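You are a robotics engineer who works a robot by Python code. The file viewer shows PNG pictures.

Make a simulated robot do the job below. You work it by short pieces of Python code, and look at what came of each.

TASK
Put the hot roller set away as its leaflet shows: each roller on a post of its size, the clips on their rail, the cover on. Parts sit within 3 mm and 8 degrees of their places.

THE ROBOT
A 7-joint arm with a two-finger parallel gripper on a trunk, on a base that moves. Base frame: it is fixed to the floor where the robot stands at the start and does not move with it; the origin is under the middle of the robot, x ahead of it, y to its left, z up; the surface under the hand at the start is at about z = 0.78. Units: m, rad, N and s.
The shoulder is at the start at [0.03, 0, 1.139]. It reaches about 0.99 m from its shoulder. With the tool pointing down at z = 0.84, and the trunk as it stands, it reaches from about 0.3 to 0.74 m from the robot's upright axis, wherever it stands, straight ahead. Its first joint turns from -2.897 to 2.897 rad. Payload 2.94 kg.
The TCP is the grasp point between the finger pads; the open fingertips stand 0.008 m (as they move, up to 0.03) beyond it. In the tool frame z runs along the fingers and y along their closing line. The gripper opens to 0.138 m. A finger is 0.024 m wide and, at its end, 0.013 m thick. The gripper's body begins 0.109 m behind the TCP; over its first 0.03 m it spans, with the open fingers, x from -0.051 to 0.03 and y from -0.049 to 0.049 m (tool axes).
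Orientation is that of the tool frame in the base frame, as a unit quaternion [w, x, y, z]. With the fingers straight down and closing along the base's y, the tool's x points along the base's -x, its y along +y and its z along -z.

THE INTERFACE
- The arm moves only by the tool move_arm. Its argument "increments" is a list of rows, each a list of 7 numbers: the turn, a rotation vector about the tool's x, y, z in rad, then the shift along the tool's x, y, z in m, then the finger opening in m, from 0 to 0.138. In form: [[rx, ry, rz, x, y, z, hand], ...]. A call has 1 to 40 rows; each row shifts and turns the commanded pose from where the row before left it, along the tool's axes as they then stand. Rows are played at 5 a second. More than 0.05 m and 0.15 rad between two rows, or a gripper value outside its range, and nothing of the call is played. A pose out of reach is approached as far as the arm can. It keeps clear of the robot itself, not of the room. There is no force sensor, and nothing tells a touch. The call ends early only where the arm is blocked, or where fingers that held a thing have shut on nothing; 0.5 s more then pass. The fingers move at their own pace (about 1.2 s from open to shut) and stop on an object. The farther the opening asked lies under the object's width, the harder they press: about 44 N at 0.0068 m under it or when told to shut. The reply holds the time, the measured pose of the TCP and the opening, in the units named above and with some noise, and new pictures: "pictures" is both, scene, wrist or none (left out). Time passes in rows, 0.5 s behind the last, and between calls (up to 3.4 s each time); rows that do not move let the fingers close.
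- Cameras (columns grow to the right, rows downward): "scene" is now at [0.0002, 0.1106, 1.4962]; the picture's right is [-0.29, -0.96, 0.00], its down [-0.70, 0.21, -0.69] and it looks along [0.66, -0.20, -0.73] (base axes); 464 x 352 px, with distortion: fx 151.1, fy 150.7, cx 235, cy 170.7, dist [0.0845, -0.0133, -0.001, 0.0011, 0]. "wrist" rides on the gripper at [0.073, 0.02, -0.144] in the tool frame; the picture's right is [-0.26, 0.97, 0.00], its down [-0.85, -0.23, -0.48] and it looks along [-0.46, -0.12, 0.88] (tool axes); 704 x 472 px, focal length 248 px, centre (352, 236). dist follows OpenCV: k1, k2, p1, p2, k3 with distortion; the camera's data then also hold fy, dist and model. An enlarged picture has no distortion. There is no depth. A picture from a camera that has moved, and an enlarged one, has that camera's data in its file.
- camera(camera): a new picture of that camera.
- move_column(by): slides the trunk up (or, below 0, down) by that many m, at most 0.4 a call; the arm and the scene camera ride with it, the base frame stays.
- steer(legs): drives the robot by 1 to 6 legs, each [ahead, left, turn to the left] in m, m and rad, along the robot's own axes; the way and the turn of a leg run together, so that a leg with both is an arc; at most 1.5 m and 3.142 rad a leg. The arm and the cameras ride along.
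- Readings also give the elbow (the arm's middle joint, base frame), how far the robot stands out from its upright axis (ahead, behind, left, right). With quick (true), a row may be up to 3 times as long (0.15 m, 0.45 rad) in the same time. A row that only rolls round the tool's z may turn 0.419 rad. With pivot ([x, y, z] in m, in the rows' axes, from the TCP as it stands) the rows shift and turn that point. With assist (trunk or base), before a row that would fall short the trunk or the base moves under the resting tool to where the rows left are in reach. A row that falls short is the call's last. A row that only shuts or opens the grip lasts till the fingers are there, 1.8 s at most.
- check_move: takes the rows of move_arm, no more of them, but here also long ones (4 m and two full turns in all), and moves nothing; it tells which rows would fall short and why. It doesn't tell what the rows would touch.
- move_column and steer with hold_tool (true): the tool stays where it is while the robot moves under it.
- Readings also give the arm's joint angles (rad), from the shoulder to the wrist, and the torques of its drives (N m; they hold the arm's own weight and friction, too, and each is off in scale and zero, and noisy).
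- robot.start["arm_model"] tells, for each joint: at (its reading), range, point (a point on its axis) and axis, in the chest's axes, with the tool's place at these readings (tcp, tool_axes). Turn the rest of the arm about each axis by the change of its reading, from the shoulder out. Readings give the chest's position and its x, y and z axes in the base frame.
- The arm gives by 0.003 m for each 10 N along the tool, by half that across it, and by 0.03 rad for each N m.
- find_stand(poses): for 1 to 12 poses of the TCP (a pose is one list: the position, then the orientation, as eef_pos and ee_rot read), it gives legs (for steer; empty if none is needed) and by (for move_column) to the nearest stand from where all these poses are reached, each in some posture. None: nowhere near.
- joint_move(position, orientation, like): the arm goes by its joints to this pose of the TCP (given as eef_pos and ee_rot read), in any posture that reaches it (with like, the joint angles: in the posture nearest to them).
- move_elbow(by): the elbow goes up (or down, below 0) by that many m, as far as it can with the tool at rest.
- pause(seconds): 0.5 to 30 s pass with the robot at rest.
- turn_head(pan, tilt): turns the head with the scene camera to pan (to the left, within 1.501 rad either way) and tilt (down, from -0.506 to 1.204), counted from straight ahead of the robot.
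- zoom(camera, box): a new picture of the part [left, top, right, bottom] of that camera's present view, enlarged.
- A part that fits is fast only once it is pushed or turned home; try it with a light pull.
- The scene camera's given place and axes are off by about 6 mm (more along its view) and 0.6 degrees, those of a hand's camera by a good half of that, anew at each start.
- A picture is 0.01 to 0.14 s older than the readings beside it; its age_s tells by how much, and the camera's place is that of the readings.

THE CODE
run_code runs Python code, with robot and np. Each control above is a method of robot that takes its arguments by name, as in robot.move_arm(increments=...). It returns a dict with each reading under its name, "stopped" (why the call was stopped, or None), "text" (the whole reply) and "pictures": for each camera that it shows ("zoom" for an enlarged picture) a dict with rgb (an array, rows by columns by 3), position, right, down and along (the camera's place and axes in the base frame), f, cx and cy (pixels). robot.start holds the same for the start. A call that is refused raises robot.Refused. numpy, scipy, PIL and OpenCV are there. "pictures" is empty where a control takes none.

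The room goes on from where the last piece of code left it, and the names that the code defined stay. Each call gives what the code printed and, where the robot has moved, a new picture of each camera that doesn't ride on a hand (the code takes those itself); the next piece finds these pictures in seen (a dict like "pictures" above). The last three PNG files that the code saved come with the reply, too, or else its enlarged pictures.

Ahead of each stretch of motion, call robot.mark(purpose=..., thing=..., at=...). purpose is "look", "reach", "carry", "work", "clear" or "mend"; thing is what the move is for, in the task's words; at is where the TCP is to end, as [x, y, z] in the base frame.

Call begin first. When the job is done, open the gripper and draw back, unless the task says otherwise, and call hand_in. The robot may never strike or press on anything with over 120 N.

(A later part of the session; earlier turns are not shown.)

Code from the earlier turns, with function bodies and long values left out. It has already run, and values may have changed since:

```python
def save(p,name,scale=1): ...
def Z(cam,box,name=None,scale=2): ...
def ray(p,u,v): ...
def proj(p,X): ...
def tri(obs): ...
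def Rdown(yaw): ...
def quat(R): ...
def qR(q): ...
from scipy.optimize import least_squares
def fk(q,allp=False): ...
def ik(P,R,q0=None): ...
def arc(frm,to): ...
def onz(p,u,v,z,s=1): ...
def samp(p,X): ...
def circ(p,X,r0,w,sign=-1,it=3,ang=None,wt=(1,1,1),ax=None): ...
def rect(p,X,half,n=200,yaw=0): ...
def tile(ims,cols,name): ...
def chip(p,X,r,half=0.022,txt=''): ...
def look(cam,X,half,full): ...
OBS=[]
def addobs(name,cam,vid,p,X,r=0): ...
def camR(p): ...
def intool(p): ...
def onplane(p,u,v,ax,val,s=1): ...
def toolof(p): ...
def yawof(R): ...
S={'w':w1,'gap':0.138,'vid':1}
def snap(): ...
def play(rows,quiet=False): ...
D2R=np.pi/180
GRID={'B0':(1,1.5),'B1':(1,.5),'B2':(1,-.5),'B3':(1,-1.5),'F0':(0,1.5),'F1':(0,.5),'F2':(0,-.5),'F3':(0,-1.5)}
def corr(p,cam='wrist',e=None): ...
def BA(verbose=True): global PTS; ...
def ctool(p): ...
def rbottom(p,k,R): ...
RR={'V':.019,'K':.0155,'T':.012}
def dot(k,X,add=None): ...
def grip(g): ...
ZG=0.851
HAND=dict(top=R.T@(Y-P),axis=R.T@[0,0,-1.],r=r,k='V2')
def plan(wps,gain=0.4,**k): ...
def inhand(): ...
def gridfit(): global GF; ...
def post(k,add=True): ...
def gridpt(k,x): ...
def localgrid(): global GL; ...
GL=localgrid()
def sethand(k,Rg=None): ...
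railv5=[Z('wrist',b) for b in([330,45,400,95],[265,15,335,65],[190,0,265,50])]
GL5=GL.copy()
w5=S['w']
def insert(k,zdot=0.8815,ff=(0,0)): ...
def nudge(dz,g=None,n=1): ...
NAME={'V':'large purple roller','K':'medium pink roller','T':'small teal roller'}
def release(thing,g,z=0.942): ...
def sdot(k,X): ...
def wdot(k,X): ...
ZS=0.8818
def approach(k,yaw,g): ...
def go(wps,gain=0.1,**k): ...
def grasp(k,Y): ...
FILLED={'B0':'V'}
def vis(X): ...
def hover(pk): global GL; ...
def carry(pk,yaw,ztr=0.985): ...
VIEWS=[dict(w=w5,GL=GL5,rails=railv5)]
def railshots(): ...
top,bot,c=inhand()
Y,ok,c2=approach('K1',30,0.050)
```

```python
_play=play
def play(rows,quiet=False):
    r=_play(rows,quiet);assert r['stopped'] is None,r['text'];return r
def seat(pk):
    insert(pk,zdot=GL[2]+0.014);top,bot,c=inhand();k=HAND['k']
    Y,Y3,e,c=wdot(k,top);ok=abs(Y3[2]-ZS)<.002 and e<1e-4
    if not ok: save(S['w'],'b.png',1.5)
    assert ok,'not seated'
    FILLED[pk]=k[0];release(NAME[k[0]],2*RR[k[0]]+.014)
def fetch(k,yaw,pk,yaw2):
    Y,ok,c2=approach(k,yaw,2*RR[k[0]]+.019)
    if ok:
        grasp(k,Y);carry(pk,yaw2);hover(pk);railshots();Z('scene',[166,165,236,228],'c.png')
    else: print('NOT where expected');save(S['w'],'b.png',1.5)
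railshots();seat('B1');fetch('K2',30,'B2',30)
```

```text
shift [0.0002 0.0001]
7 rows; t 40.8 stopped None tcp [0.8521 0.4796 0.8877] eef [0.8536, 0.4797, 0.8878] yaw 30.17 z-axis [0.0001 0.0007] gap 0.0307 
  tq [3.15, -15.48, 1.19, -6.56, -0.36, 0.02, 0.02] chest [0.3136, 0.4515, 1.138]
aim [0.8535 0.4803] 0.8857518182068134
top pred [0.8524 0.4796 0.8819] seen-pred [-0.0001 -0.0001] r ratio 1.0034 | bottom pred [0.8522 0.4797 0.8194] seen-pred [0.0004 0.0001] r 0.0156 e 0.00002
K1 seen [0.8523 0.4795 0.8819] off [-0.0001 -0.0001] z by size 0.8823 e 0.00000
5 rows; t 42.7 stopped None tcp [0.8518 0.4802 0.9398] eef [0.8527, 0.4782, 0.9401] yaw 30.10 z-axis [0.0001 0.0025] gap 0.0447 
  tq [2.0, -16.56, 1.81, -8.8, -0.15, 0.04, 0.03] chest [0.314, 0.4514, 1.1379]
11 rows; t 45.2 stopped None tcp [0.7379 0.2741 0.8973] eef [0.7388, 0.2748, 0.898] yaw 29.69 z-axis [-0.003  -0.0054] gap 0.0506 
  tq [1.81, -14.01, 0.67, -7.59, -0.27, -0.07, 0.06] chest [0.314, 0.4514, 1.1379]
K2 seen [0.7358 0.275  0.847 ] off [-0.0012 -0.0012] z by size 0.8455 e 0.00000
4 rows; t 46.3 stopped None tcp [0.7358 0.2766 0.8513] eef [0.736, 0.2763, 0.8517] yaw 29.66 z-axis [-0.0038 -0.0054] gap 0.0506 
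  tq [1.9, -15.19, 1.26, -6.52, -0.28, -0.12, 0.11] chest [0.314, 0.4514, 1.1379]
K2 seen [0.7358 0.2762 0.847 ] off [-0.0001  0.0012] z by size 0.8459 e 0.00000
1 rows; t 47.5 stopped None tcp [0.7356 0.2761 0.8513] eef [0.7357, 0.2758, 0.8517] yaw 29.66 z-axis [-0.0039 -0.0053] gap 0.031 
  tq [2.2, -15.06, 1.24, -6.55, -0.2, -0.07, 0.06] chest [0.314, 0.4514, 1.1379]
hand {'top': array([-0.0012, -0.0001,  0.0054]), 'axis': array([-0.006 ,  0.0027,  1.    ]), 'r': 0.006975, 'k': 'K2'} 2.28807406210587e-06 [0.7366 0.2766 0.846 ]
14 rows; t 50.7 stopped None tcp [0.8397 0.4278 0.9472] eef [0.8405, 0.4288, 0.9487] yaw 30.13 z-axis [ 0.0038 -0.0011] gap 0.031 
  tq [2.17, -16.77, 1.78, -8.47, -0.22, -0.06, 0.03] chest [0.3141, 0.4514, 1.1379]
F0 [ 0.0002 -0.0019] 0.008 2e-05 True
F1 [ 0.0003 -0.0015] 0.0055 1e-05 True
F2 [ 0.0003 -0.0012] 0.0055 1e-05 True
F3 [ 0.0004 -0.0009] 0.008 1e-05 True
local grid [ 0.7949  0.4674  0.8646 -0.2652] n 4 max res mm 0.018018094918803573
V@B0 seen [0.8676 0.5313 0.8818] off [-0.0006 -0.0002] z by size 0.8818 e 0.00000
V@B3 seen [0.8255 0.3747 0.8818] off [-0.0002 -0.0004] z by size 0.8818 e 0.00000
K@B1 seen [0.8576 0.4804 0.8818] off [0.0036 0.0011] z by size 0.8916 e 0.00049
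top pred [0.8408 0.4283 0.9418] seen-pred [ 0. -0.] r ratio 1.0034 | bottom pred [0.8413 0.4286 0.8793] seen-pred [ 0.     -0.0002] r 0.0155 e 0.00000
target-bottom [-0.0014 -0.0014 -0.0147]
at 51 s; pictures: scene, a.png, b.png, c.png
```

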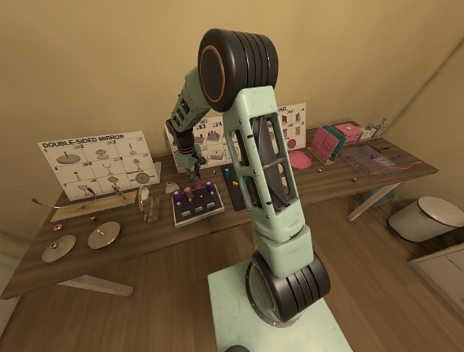

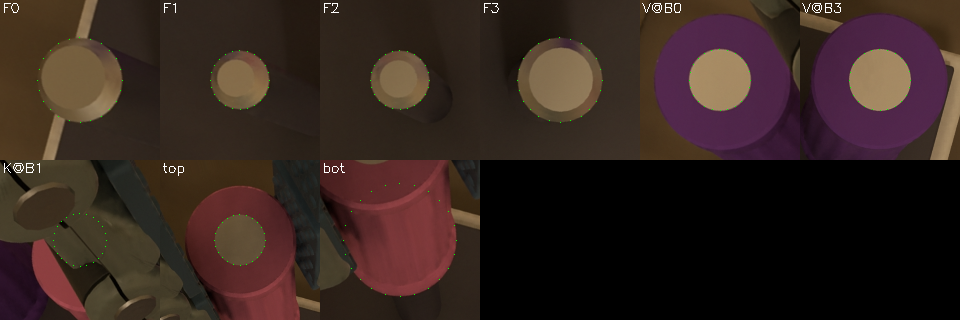

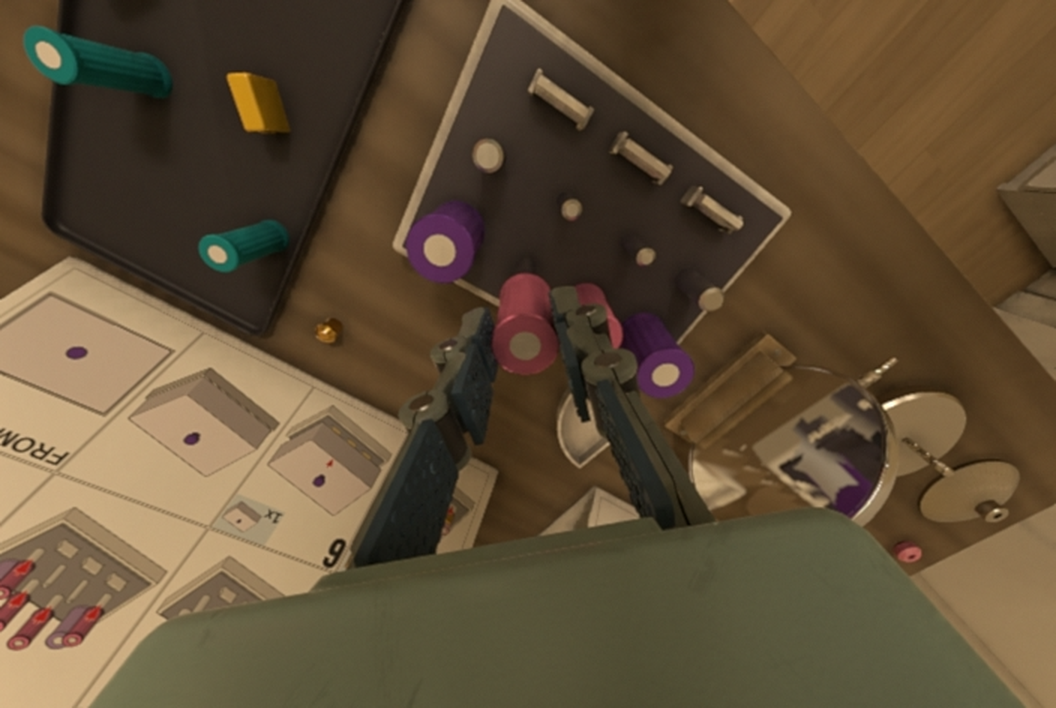

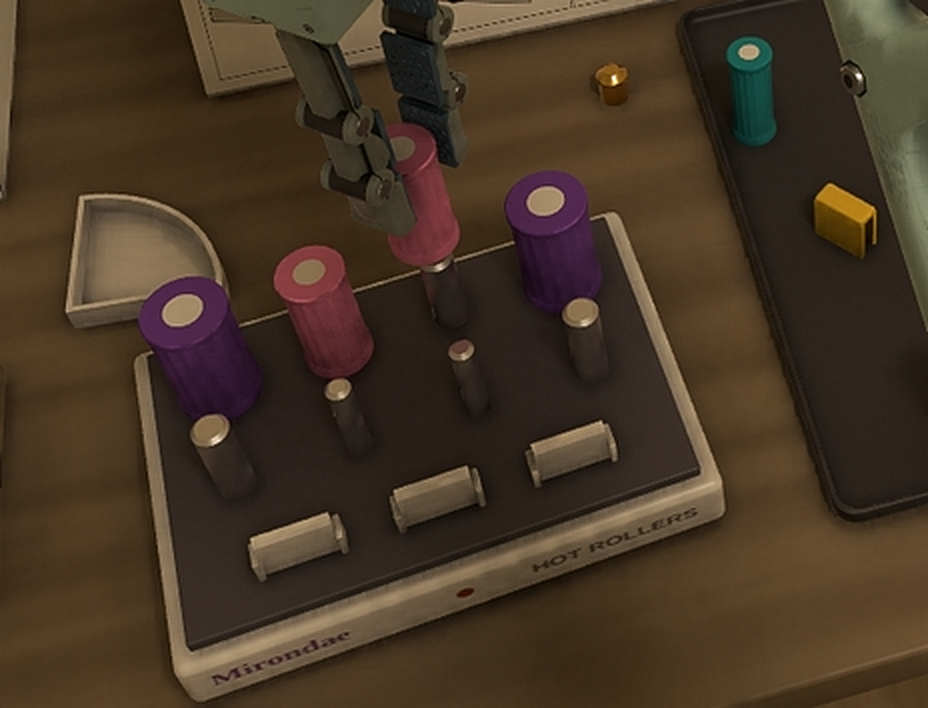

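```python
def localgrid(dots=()):
    ob=[o for o in OBS if o['vid']==S['vid'] and o['cam']=='wrist' and (o['n'] in GRID)];a0=corr(S['w'])['position']
    def f(x):
        out=[]
        for o in ob:
            a,d=ray(corr(o['p']),*o['uv']);out+=list(np.cross(gridpt(o['n'],x)-a,d)/.0001)
        for k,Y in dots:
            d=(Y-a0)/np.linalg.norm(Y-a0);out+=list(np.cross(gridpt(k,x)+[0,0,.0168]-a0,d)/.0004)
        return np.r_[out,(x[2]-.8654)/.0008,(x[3]+.2648)/.003]
    s=least_squares(f,GL,x_scale=1e-3,loss='soft_l1');print('local grid',s.x,'n',len(ob),len(dots),'max res (sigma)',np.abs(s.fun[:-2]).max());return s.x
def survey(skip=None):
    global GL
    for k in GRID: PTS[k]=gridpt(k,GL)
    ims=[post(k) for k in GRID if k!=skip and k not in FILLED and vis(PTS[k])];dots=[]
    for k in FILLED:
        X=np.r_[gridpt(k,GL)[:2],ZS]
        if vis(X):
            Y,Y3,e,c=wdot(FILLED[k]+'@'+k,X);ims.append(c)
            if e<2e-5 and abs(Y3[2]-ZS)<.003:dots.append((k,Y))
    GL=localgrid(dots);return ims
def hover(pk):
    ims=survey(pk)
    top,bot,c=inhand();print('target-bottom',gridpt(pk,GL)-bot);tile(ims+c,6,'a.png');save(S['w'],'b.png',1.5)
seat('B2');fetch('K3',30,'F0',30)
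```

```text
shift [-0.0012 -0.0013]
7 rows; t 52.3 stopped None tcp [0.8396 0.4278 0.8883] eef [0.8393, 0.4259, 0.8868] yaw 30.25 z-axis [ 0.0043 -0.0011] gap 0.031 
  tq [2.28, -13.91, 1.6, -6.87, -0.19, -0.28, 0.11] chest [0.3137, 0.4514, 1.138]
aim [0.8385 0.4266] 0.8839219623210278
top pred [0.8407 0.4283 0.8829] seen-pred [0.0001 0.0001] r ratio 1.0022 | bottom pred [0.8413 0.4286 0.8204] seen-pred [-0.0001 -0.0003] r 0.0155 e 0.00002
K2 seen [0.8409 0.4284 0.8829] off [0.0001 0.0001] z by size 0.8833 e 0.00001
5 rows; t 53.9 stopped None tcp [0.8378 0.4284 0.9383] eef [0.8373, 0.4282, 0.9382] yaw 30.04 z-axis [ 0.0038 -0.    ] gap 0.0451 
  tq [2.38, -15.49, 1.91, -9.0, -0.14, 0.06, 0.03] chest [0.314, 0.4514, 1.1379]
13 rows; t 56.9 stopped None tcp [0.6677 0.1803 0.8979] eef [0.6674, 0.1815, 0.8974] yaw 30.15 z-axis [-0.0005 -0.0023] gap 0.0481 
  tq [1.64, -13.9, 0.96, -7.25, -0.28, -0.07, 0.07] chest [0.3141, 0.4513, 1.1379]
K3 seen [0.6657 0.1821 0.847 ] off [-0.0013 -0.0014] z by size 0.8464 e 0.00000
4 rows; t 58.0 stopped None tcp [0.6667 0.184  0.8522] eef [0.6666, 0.1839, 0.8511] yaw 30.15 z-axis [-0.0006 -0.0023] gap 0.0481 
  tq [2.06, -14.65, 0.75, -6.2, -0.2, -0.07, 0.05] chest [0.3141, 0.4514, 1.1379]
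K3 seen [0.6665 0.1839 0.847 ] off [0.0008 0.0018] z by size 0.8466 e 0.00001
1 rows; t 59.0 stopped None tcp [0.6667 0.184  0.8521] eef [0.6666, 0.1838, 0.851] yaw 30.15 z-axis [-0.0005 -0.0024] gap 0.0299 
  tq [2.31, -14.91, 1.34, -6.47, -0.17, 0.02, 0.08] chest [0.314, 0.4514, 1.1379]
hand {'top': array([-0.    , -0.0002,  0.0054]), 'axis': array([-0.0016,  0.0018,  1.    ]), 'r': 0.006975, 'k': 'K3'} 3.5287801639204835e-06 [0.6668 0.1839 0.8467]
19 rows; t 63.2 stopped None tcp [0.8149 0.5459 0.9466] eef [0.8156, 0.5471, 0.9448] yaw 30.23 z-axis [-0.0007 -0.0028] gap 0.0299 
  tq [1.7, -15.83, 2.03, -8.47, -0.23, -0.1, 0.07] chest [0.3141, 0.4514, 1.1379]
F1 [ 0.0001 -0.0002] 0.0056 1e-05 True
F2 [ 0.     -0.0006] 0.0056 1e-05 True
F3 [ 0.     -0.0011] 0.0081 3e-05 True
V@B0 seen [0.8693 0.532  0.8818] off [0.0011 0.0006] z by size 0.8473 e 0.00049
V@B3 seen [0.8259 0.3741 0.8818] off [ 0.0002 -0.001 ] z by size 0.8834 e 0.00000
K@B1 seen [0.854  0.4789 0.8818] off [-0.     -0.0005] z by size 0.8832 e 0.00000
K@B2 seen [0.8402 0.4274 0.8818] off [0.0003 0.0002] z by size 0.8831 e 0.00000
local grid [ 0.7945  0.4674  0.8662 -0.264 ] n 3 3 max res (sigma) 1.5307381506790563
top pred [0.815  0.5458 0.9411] seen-pred [0. 0.] r ratio 1.0010 | bottom pred [0.815  0.5458 0.8786] seen-pred [0. 0.] r 0.0156 e 0.00002
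target-bottom [ 0.0006 -0.0001 -0.0124]
at 63 s; pictures: scene, a.png, b.png, c.png
```

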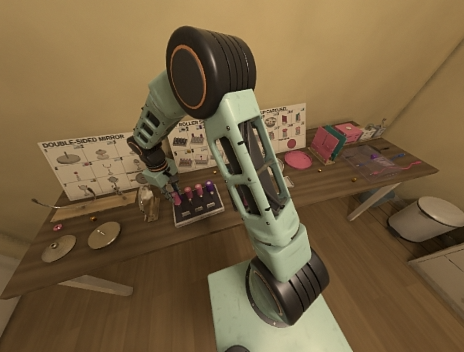

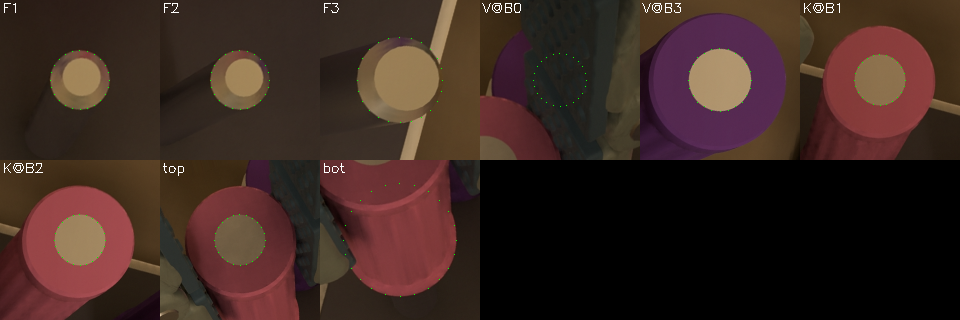

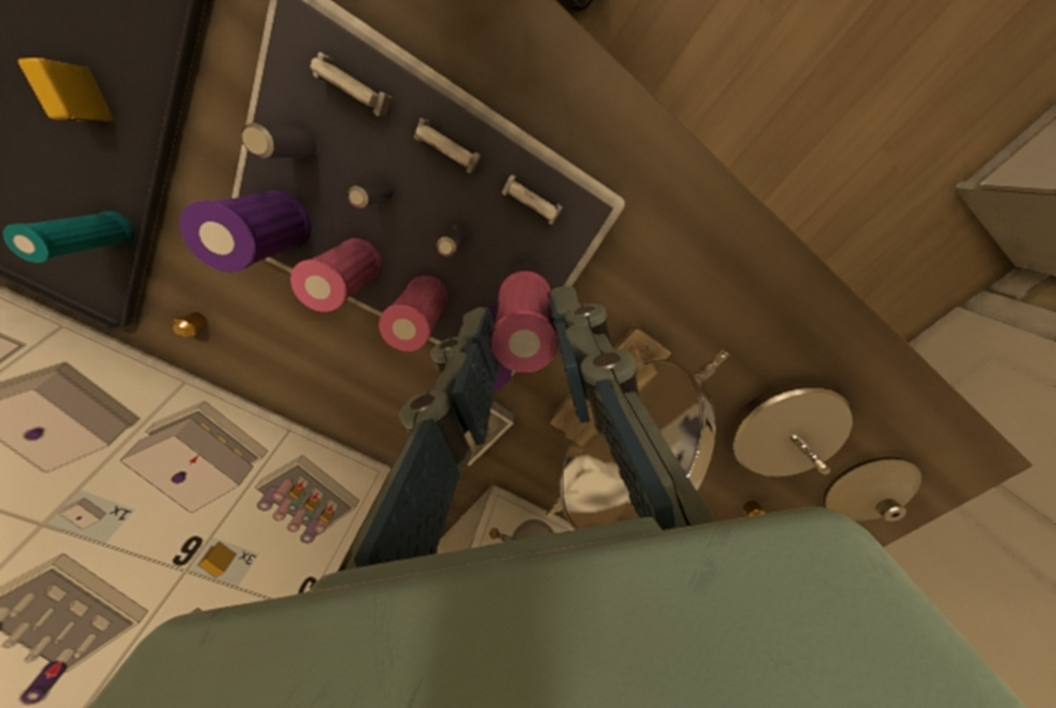

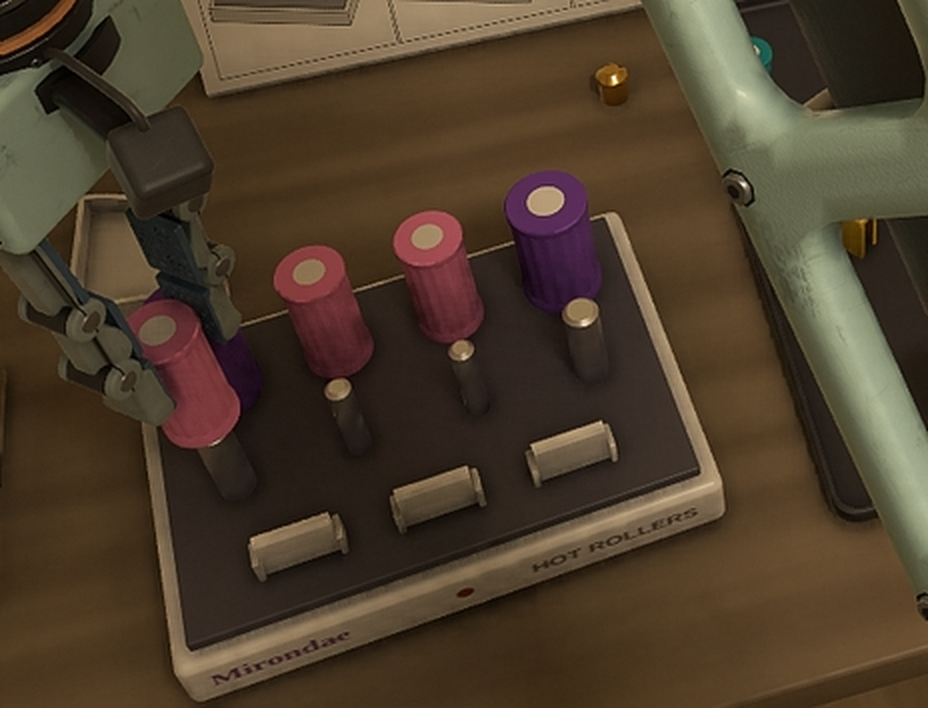

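```python
seat('F0');fetch('K4',30,'F3',30)
```

```text
shift [ 0.0006 -0.0001]
7 rows; t 64.7 stopped None tcp [0.815  0.5453 0.8871] eef [0.8159, 0.5456, 0.8856] yaw 30.20 z-axis [ 0.0014 -0.003 ] gap 0.0299 
  tq [1.78, -13.24, 1.61, -6.84, -0.27, -0.21, 0.03] chest [0.3135, 0.4513, 1.138]
aim [0.8156 0.5458] 0.8856734506834271
top pred [0.8152 0.5451 0.8817] seen-pred [0. 0.] r ratio 1.0014 | bottom pred [0.8153 0.5451 0.8192] seen-pred [0.0001 0.    ] r 0.0156 e 0.00001
K3 seen [0.8152 0.5451 0.8817] off [0. 0.] z by size 0.8818 e 0.00000
5 rows; t 66.5 stopped None tcp [0.8153 0.5452 0.9395] eef [0.8154, 0.5463, 0.9395] yaw 30.13 z-axis [ 0.0015 -0.0031] gap 0.0453 
  tq [2.24, -15.19, 2.19, -8.69, -0.12, 0.12, 0.05] chest [0.314, 0.4514, 1.1379]
13 rows; t 69.4 stopped None tcp [0.659  0.2543 0.8993] eef [0.6588, 0.2541, 0.8971] yaw 29.66 z-axis [-0.0004 -0.002 ] gap 0.0484 
  tq [1.82, -12.4, 0.94, -6.58, -0.3, -0.1, 0.08] chest [0.3141, 0.4514, 1.1381]
K4 seen [0.6588 0.2542 0.847 ] off [-0.0002  0.0001] z by size 0.8477 e 0.00000
4 rows; t 70.7 stopped None tcp [0.6584 0.2537 0.8497] eef [0.6601, 0.2541, 0.8493] yaw 29.69 z-axis [ 0.0006 -0.0023] gap 0.0484 
  tq [1.64, -12.86, 0.71, -5.92, -0.28, -0.14, 0.13] chest [0.314, 0.4514, 1.1381]
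K4 seen [0.6578 0.2534 0.847 ] off [-0.001  -0.0008] z by size 0.8462 e 0.00000
1 rows; t 71.8 stopped None tcp [0.6592 0.2546 0.85  ] eef [0.6584, 0.2535, 0.8505] yaw 29.75 z-axis [ 0.0016 -0.0028] gap 0.0302 
  tq [2.43, -12.88, 0.72, -6.03, -0.17, 0.01, 0.05] chest [0.314, 0.4514, 1.1381]
hand {'top': array([ 0.0003, -0.0002,  0.0042]), 'axis': array([0.    , 0.0032, 1.    ]), 'r': 0.006975, 'k': 'K4'} 2.259076462124074e-06 [0.6591 0.2543 0.8457]
14 rows; t 75.0 stopped None tcp [0.774  0.3887 0.9454] eef [0.7727, 0.3896, 0.9467] yaw 30.19 z-axis [0.0024 0.0024] gap 0.0302 
  tq [2.67, -14.13, 2.04, -7.92, -0.18, -0.1, 0.05] chest [0.3141, 0.4514, 1.1381]
F1 [ 0.0002 -0.001 ] 0.0055 1e-05 True
F2 [0.0017 0.0039] 0.0054 0.00013 False
V@B0 seen [0.8679 0.531  0.8818] off [ 0.0001 -0.0005] z by size 0.8813 e 0.00013
V@B3 seen [0.8258 0.3758 0.8818] off [0.0002 0.0006] z by size 0.8707 e 0.00041
K@B1 seen [0.8529 0.4799 0.8818] off [-0.0008  0.0005] z by size 0.9125 e 0.00044
K@B2 seen [0.84   0.4273 0.8818] off [0.0004 0.0001] z by size 0.8817 e 0.00000
K@F0 seen [0.8159 0.5443 0.8818] off [ 0.0002 -0.0013] z by size 0.8817 e 0.00000
local grid [ 0.7956  0.4675  0.8643 -0.2645] n 1 2 max res (sigma) 1.3852314715129266
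top pred [0.7739 0.3884 0.9412] seen-pred [0. 0.] r ratio 1.0017 | bottom pred [0.7739 0.3888 0.8787] seen-pred [ 0.0001 -0.    ] r 0.0155 e 0.00001
target-bottom [ 0.0005  0.0006 -0.0144]
at 75 s; pictures: scene, a.png, b.png, c.png
```

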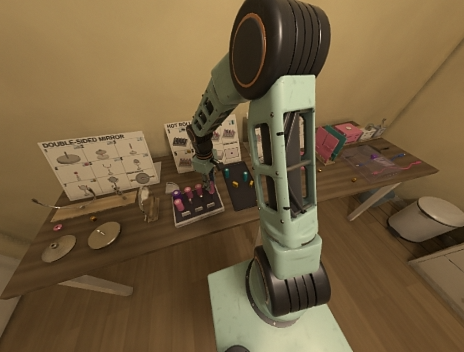

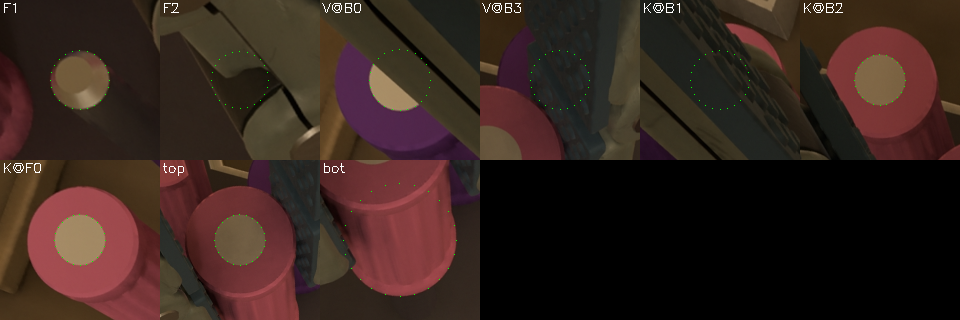

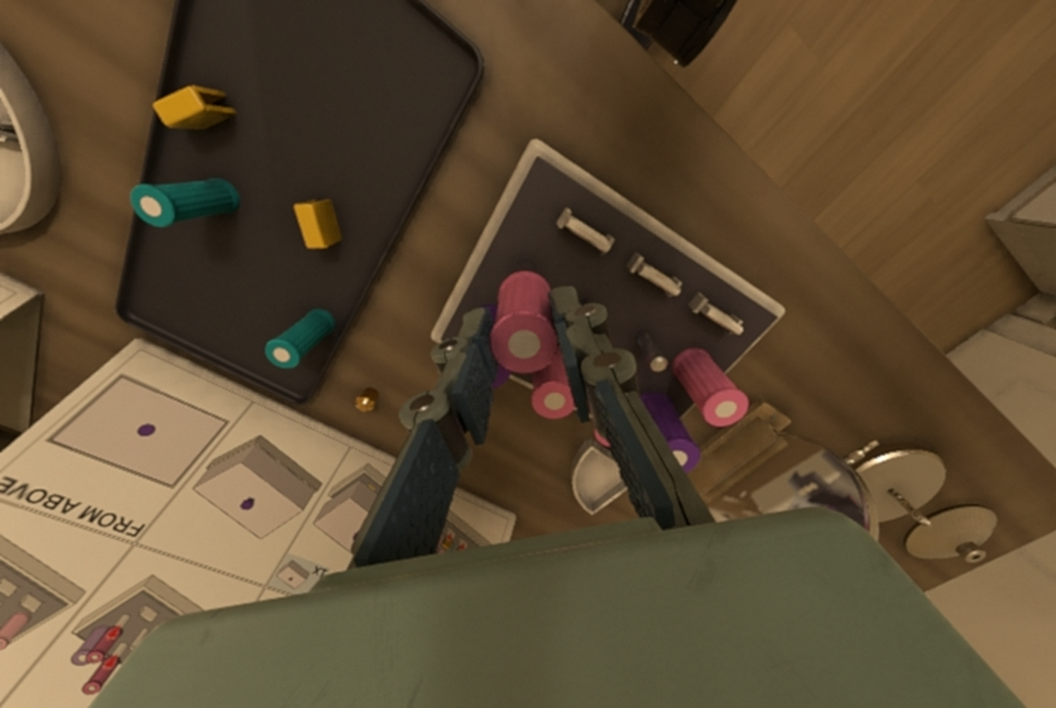

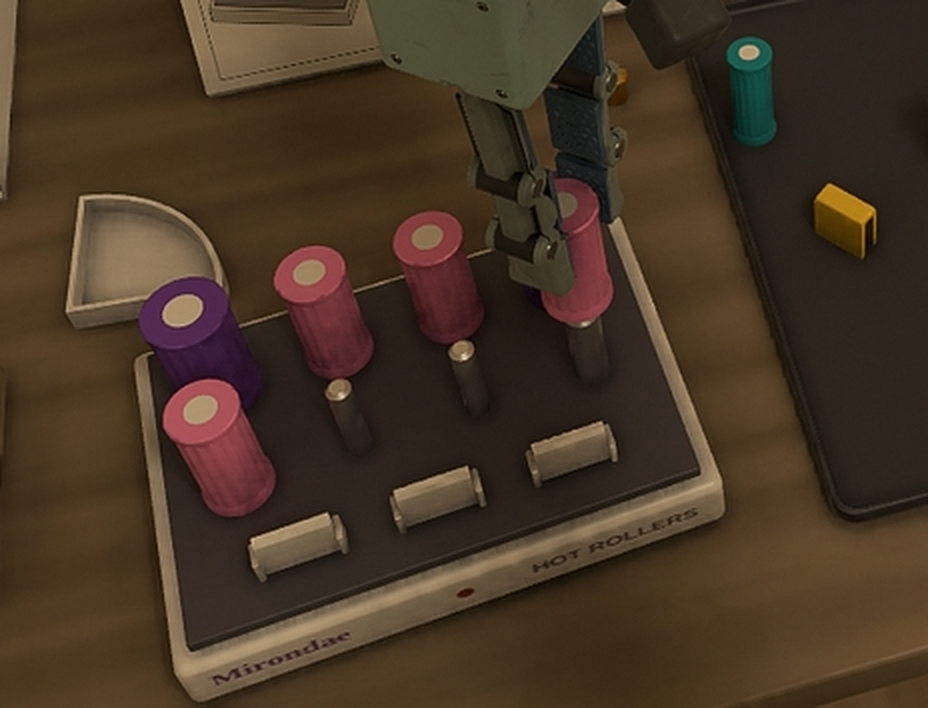

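```python
def gw(x,a,b,c): return gridpt((a/.054,b/.054),x)+[0,0,c]
ims=[]
for v in VIEWS:
    for j,y in enumerate((.06,0,-.06)):
        p=v['rails'][j]
        m=np.zeros((200,200,3),np.uint8) if p is None else np.ascontiguousarray(rect(corr(p),gw(v['GL'],-.056,y,-.021),.025,200,v['GL'][3]))
        m[100,::6]=(0,255,0);m[::6,100]=(0,255,0);ims.append(m)
print(len(VIEWS));tile(ims,6,'a.png')
```

```text
7
at 75 s; pictures: a.png
```

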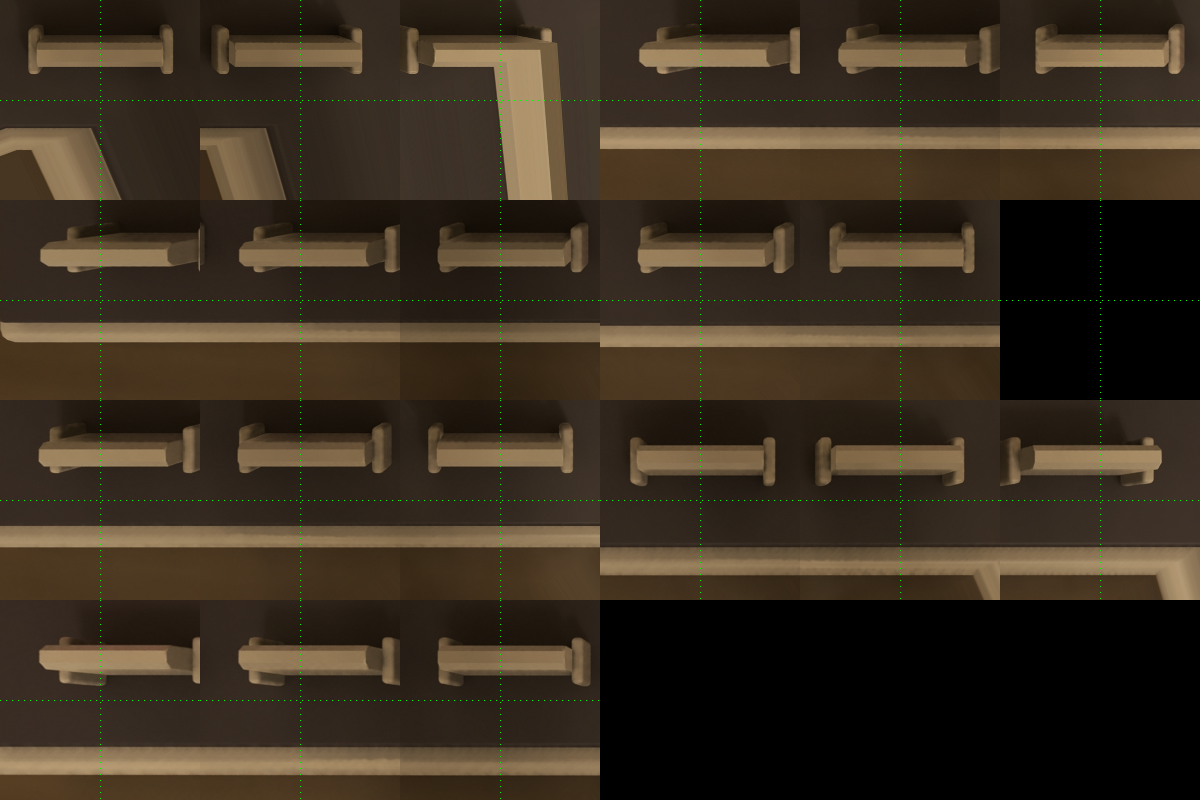

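```python
def railtile():
    v=VIEWS[-1];ims=[]
    for j,y in enumerate((.06,0,-.06)):
        p=v['rails'][j]
        m=np.zeros((400,400,3),np.uint8) if p is None else np.ascontiguousarray(rect(corr(p),gw(GL,-.0455,y,-.023),.025,400,GL[3]))
        for a in(184,216):m[a,72:329:8]=(0,255,0)
        for b in(72,328):m[184:217:4,b]=(0,255,0)
        ims.append(m)
    return ims
seat('F3');fetch('T2',30,'F1',30);tile(railtile(),3,'a.png')
```

```text
shift [0.0005 0.0007]
7 rows; t 76.6 stopped None tcp [0.7734 0.3896 0.8865] eef [0.7729, 0.3909, 0.8857] yaw 30.19 z-axis [-0.0014 -0.005 ] gap 0.0302 
  tq [2.09, -12.33, 1.29, -6.58, -0.33, -0.26, 0.14] chest [0.3137, 0.4515, 1.1383]
aim [0.7745 0.3894] 0.882504798053655
top pred [0.7733 0.3892 0.8823] seen-pred [ 0. -0.] r ratio 1.0025 | bottom pred [0.7731 0.3891 0.8198] seen-pred [0.0004 0.0001] r 0.0155 e 0.00002
K4 seen [0.7733 0.3892 0.8823] off [-0. -0.] z by size 0.8825 e 0.00001
5 rows; t 78.5 stopped None tcp [0.7738 0.3886 0.9395] eef [0.7732, 0.39, 0.9401] yaw 30.20 z-axis [-0.0012 -0.0048] gap 0.0444 
  tq [1.89, -13.27, 1.86, -8.18, -0.18, 0.07, 0.03] chest [0.3141, 0.4514, 1.1381]
11 rows; t 81.2 stopped None tcp [0.7881 0.1562 0.8971] eef [0.7885, 0.158, 0.8977] yaw 30.19 z-axis [-0.0025 -0.004 ] gap 0.0444 
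  tq [1.87, -17.37, 2.46, -7.87, -0.22, -0.13, 0.12] chest [0.314, 0.4514, 1.1378]
T2 seen [0.7873 0.1545 0.847 ] off [-0.0012 -0.0017] z by size 0.8459 e 0.00000
4 rows; t 82.4 stopped None tcp [0.7866 0.157  0.8521] eef [0.7864, 0.1561, 0.8517] yaw 30.36 z-axis [-0.0041 -0.0044] gap 0.0444 
  tq [2.13, -18.68, 2.11, -7.86, -0.2, -0.06, 0.1] chest [0.3141, 0.4513, 1.1378]
T2 seen [0.7865 0.1565 0.847 ] off [-0.0008  0.0019] z by size 0.8467 e 0.00000
1 rows; t 83.5 stopped None tcp [0.787  0.1554 0.8519] eef [0.7864, 0.1561, 0.8519] yaw 29.82 z-axis [-0.0035 -0.007 ] gap 0.024 
  tq [1.93, -18.39, 2.21, -8.11, -0.17, -0.04, 0.02] chest [0.314, 0.4514, 1.1377]
hand {'top': array([-0.0001, -0.0002,  0.0059]), 'axis': array([-0.0065,  0.0044,  1.    ]), 'r': 0.0054, 'k': 'T2'} 3.446417548848193e-06 [0.7871 0.1552 0.846 ]
18 rows; t 87.5 stopped None tcp [0.8026 0.4952 0.9469] eef [0.8041, 0.4942, 0.9462] yaw 30.21 z-axis [-0.0016  0.0017] gap 0.024 
  tq [2.24, -15.26, 2.37, -8.63, -0.21, -0.01, 0.01] chest [0.3141, 0.4514, 1.1378]
F2 [-0.0006  0.0005] 0.0056 1e-05 True
V@B0 seen [0.868  0.5328 0.8818] off [-0.0008  0.0013] z by size 0.8835 e 0.00002
V@B3 seen [0.8258 0.3751 0.8818] off [-0.0007 -0.0001] z by size 0.8831 e 0.00001
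K@B1 seen [0.854  0.4792 0.8818] off [-0.0007 -0.0003] z by size 0.8981 e 0.00050
K@B2 seen [0.8401 0.4284 0.8818] off [-0.0005  0.0011] z by size 0.8831 e 0.00000
K@F0 seen [0.8158 0.5454 0.8818] off [-0.001  -0.0003] z by size 0.9010 e 0.00029
K@F3 seen [0.7735 0.3894 0.8818] off [-0.0009  0.    ] z by size 0.8828 e 0.00000
local grid [ 0.7946  0.4682  0.8659 -0.2649] n 1 3 max res (sigma) 1.2814184344365693
top pred [0.8027 0.4951 0.941 ] seen-pred [0. 0.] r ratio 1.0037 | bottom pred [0.8028 0.4956 0.8785] seen-pred [-0. -0.] r 0.0120 e 0.00002
target-bottom [-0.0012 -0.0013 -0.0126]
at 88 s; pictures: scene, b.png, c.png, a.png
```

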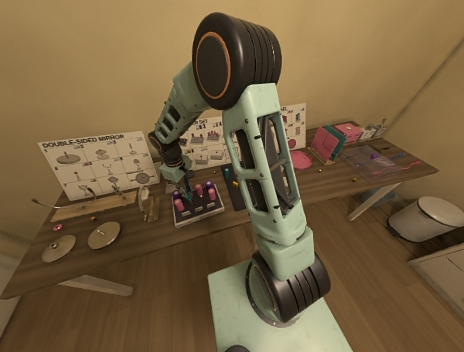

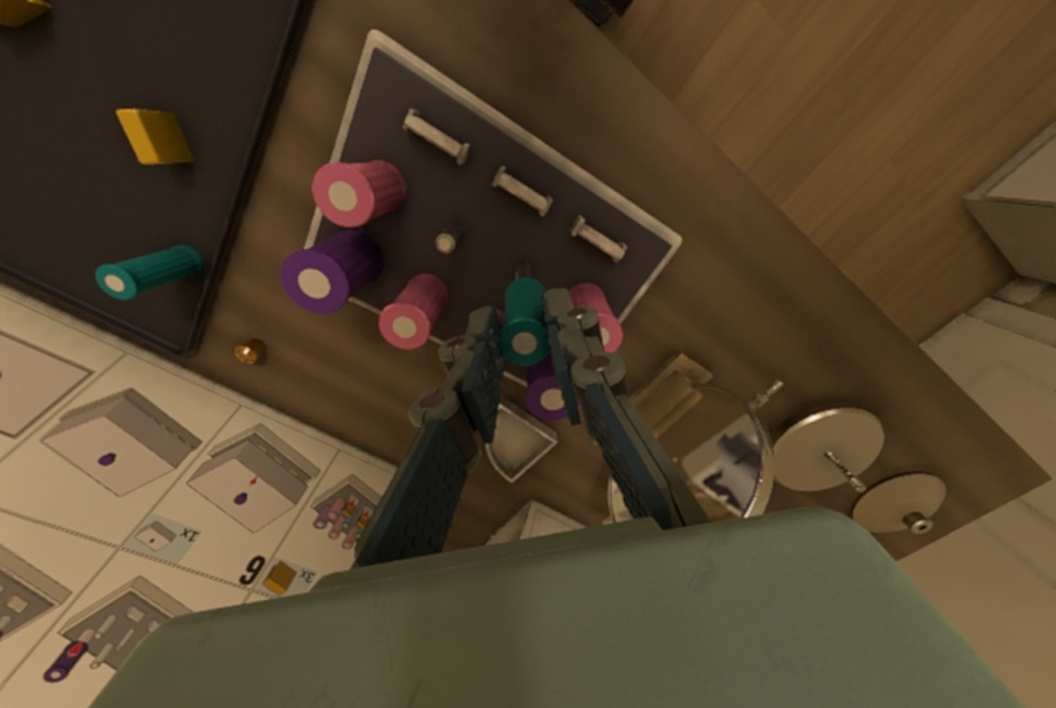

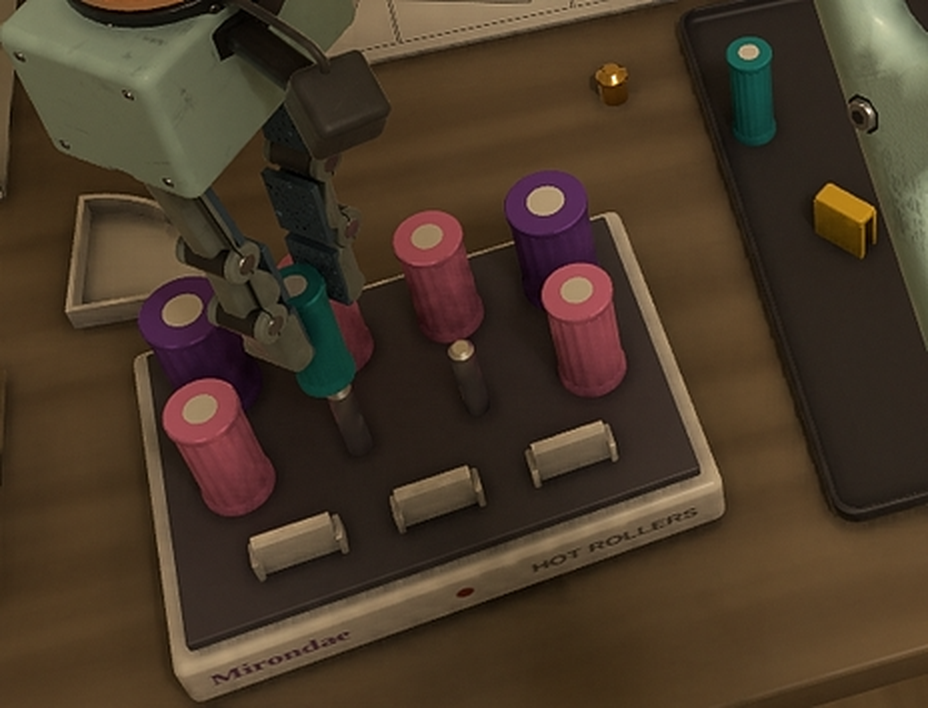

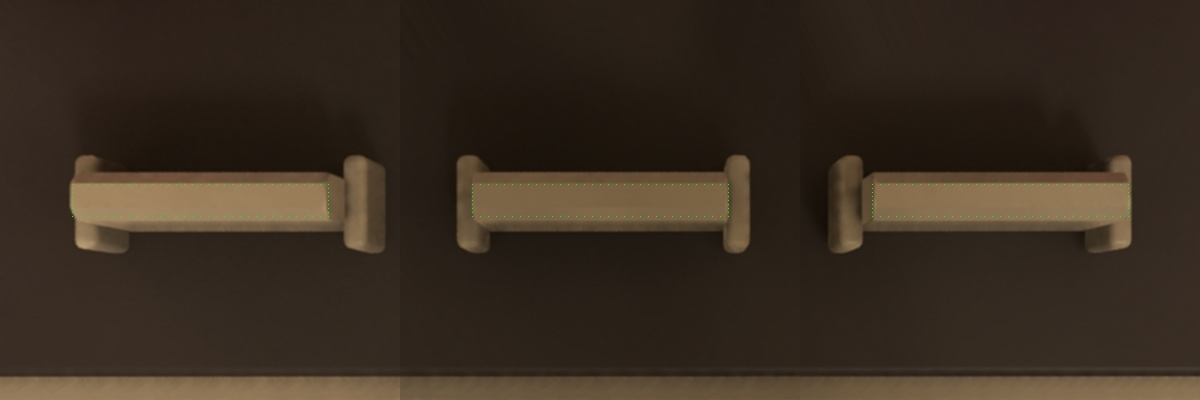

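```python
seat('F1');fetch('T1',30,'F2',30);tile(railtile(),3,'a.png')
```

```text
shift [-0.0011 -0.0011]
7 rows; t 89.2 stopped None tcp [0.7995 0.4945 0.8905] eef [0.8018, 0.4932, 0.8879] yaw 30.12 z-axis [0.0058 0.    ] gap 0.024 
  tq [2.27, -12.62, 1.03, -6.7, -0.49, 0.3, 0.12] chest [0.3118, 0.4519, 1.1403]
aim [0.8015 0.494 ] 0.8857993339493567
top pred [0.7997 0.4944 0.8846] seen-pred [0.0001 0.0001] r ratio 1.0044 | bottom pred [0.8002 0.4948 0.8221] seen-pred [-0.0001 -0.0001] r 0.0120 e 0.00003
T2 seen [0.7997 0.4944 0.8846] off [0.0001 0.0001] z by size 0.8851 e 0.00000
Traceback (most recent call last):
  File "code32", line 1, in <module>
    seat('F1');fetch('T1',30,'F2',30);tile(railtile(),3,'a.png')
    ~~~~^^^^^^
  File "code27", line 9, in seat
    assert ok,'not seated'
           ^^
AssertionError: not seated
at 89 s; pictures: scene, b.png
```

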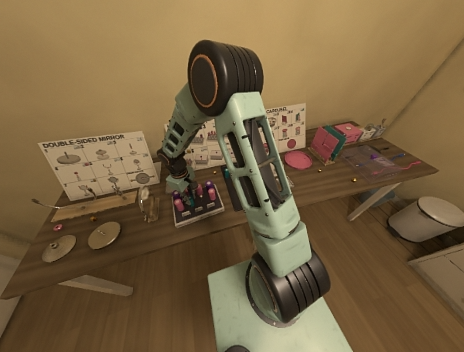

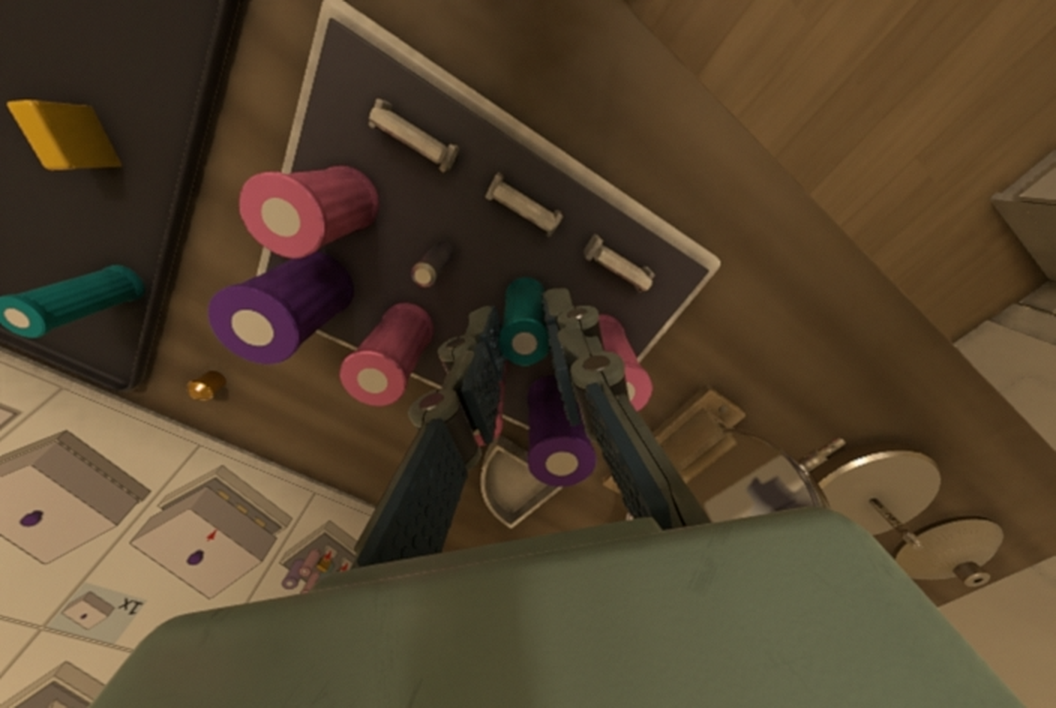

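```python
def relcheck(pk):
    P,R=toolof(S['w']);Y,Y3,e,c=wdot(HAND['k'],P+R@HAND['top']);zs=[]
    for k in FILLED:
        X=np.r_[gridpt(k,GL)[:2],Y3[2]]
        if vis(X):
            A,A3,ea,c=wdot(FILLED[k]+'@'+k,X)
            if ea<2e-5 and abs(A3[2]-Y3[2])<.008:zs.append(A3[2])
    print('height over neighbours',Y3[2]-np.median(zs));return Y3[2]-np.median(zs)
relcheck('F1');Z('scene',[166,175,226,228],'c.png');
```

```text
T2 seen [0.7997 0.4944 0.8846] off [0.0001 0.0001] z by size 0.8851 e 0.00000
V@B0 seen [0.8654 0.533  0.8851] off [-0.0025  0.0007] z by size 0.8845 e 0.00000
V@B3 seen [0.8233 0.3769 0.8851] off [-0.0022  0.001 ] z by size 0.8844 e 0.00000
K@B1 seen [0.8548 0.4762 0.8851] off [ 0.001 -0.004] z by size 0.9073 e 0.00038
K@B2 seen [0.8375 0.4296 0.8851] off [-0.0021  0.0016] z by size 0.8842 e 0.00000
K@F0 seen [0.8137 0.5462 0.8851] off [-0.0021 -0.0002] z by size 0.8859 e 0.00036
K@F3 seen [0.7716 0.3911 0.8851] off [-0.0018  0.001 ] z by size 0.8842 e 0.00000
height over neighbours 0.0008331490999429203
at 89 s; pictures: c.png
```

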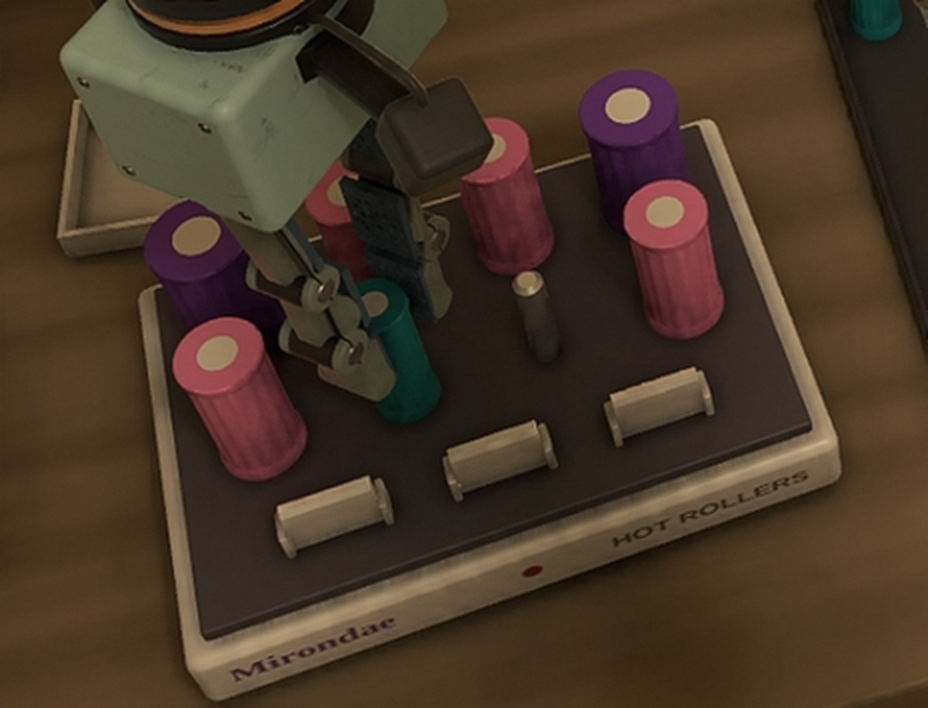

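```python
def seat(pk):
    insert(pk,zdot=GL[2]+0.014);k=HAND['k']
    ok=abs(relcheck(pk))<.0015
    if not ok: save(S['w'],'b.png',1.5)
    assert ok,'not seated'
    FILLED[pk]=k[0];release(NAME[k[0]],2*RR[k[0]]+.014)
FILLED['F1']='T';release(NAME['T'],.038)
CL={'C1':np.array([.785,.235,.80]),'C2':np.array([.732,.156,.80]),'C3':np.array([.62,.198,.80])}
CV={k:[] for k in CL}
def clipshots():
    for k in CL:
        if vis(CL[k]) and vis(CL[k]+[0,0,.015]): CV[k].append(look('wrist',CL[k],.028,S['w']))
clipshots()
Y,ok,c2=approach('T1',30,.043);clipshots()
if ok:
    grasp('T1',Y);clipshots();carry('F2',30);hover('F2');railshots();clipshots();Z('scene',[166,165,236,228],'c.png');tile(railtile(),3,'a.png')
else: print('NOT where expected');save(S['w'],'b.png',1.5)
```

```text
5 rows; t 90.9 stopped None tcp [0.8006 0.493  0.9377] eef [0.8013, 0.4927, 0.9365] yaw 30.12 z-axis [ 0.0007 -0.0084] gap 0.0381 
  tq [1.81, -14.26, 2.5, -8.41, -0.29, 0.1, 0.11] chest [0.3123, 0.4518, 1.1401]
12 rows; t 93.8 stopped None tcp [0.8763 0.2291 0.8988] eef [0.8772, 0.2279, 0.8986] yaw 30.16 z-axis [ 0.0006 -0.0054] gap 0.0407 
  tq [2.01, -19.56, 2.76, -8.7, -0.26, -0.08, 0.09] chest [0.3122, 0.4518, 1.1401]
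T1 seen [0.8755 0.2289 0.847 ] off [-0.0009  0.0002] z by size 0.8482 e 0.00000
4 rows; t 95.0 stopped None tcp [0.8751 0.2293 0.8498] eef [0.8759, 0.2292, 0.847] yaw 30.33 z-axis [-0.0016 -0.0046] gap 0.0407 
  tq [2.06, -20.37, 2.35, -8.14, -0.31, -0.11, 0.08] chest [0.3122, 0.4518, 1.1401]
T1 seen [0.8745 0.2288 0.847 ] off [-0.001  -0.0001] z by size 0.8467 e 0.00000
1 rows; t 96.1 stopped None tcp [0.8747 0.229  0.8502] eef [0.8759, 0.2291, 0.8469] yaw 29.72 z-axis [-0.0032 -0.0071] gap 0.0242 
  tq [1.91, -20.3, 2.75, -8.09, -0.2, -0.01, 0.09] chest [0.3122, 0.4518, 1.1401]
hand {'top': array([ 0.0004, -0.0002,  0.0033]), 'axis': array([-0.0063,  0.0046,  1.    ]), 'r': 0.0054, 'k': 'T1'} 3.390016445426001e-06 [0.8744 0.2286 0.8469]
15 rows; t 99.6 stopped None tcp [0.7862 0.4407 0.9464] eef [0.7879, 0.4411, 0.947] yaw 30.18 z-axis [-0.0021 -0.0005] gap 0.0242 
  tq [2.02, -13.69, 2.08, -8.39, -0.27, 0.02, 0.06] chest [0.3129, 0.4504, 1.1391]
V@B0 seen [0.8669 0.5325 0.8818] off [-0.0011  0.0002] z by size 0.9346 e 0.00050
V@B3 seen [0.8245 0.3746 0.8818] off [-0.0011 -0.0014] z by size 0.8825 e 0.00000
K@B1 seen [0.8527 0.4787 0.8818] off [-0.0011 -0.0015] z by size 0.8819 e 0.00002
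K@B2 seen [0.8406 0.4283 0.8818] off [0.0009 0.0003] z by size 0.8510 e 0.00050
K@F0 seen [0.8147 0.5449 0.8818] off [-0.0011 -0.0015] z by size 0.8821 e 0.00001
K@F3 seen [0.7724 0.3888 0.8818] off [-0.001  -0.0012] z by size 0.8820 e 0.00000
T@F1 seen [0.8016 0.4919 0.8818] off [-0.0001 -0.0024] z by size 0.9193 e 0.00034
local grid [ 0.7936  0.4669  0.865  -0.2648] n 0 3 max res (sigma) 0.3017345542755817
top pred [0.7859 0.4403 0.9431] seen-pred [0. 0.] r ratio 1.0030 | bottom pred [0.786  0.4408 0.8806] seen-pred [ 0.0001 -0.    ] r 0.0120 e 0.00002
target-bottom [ 0.0005  0.0001 -0.0156]
at 100 s; pictures: scene, b.png, c.png, a.png
```

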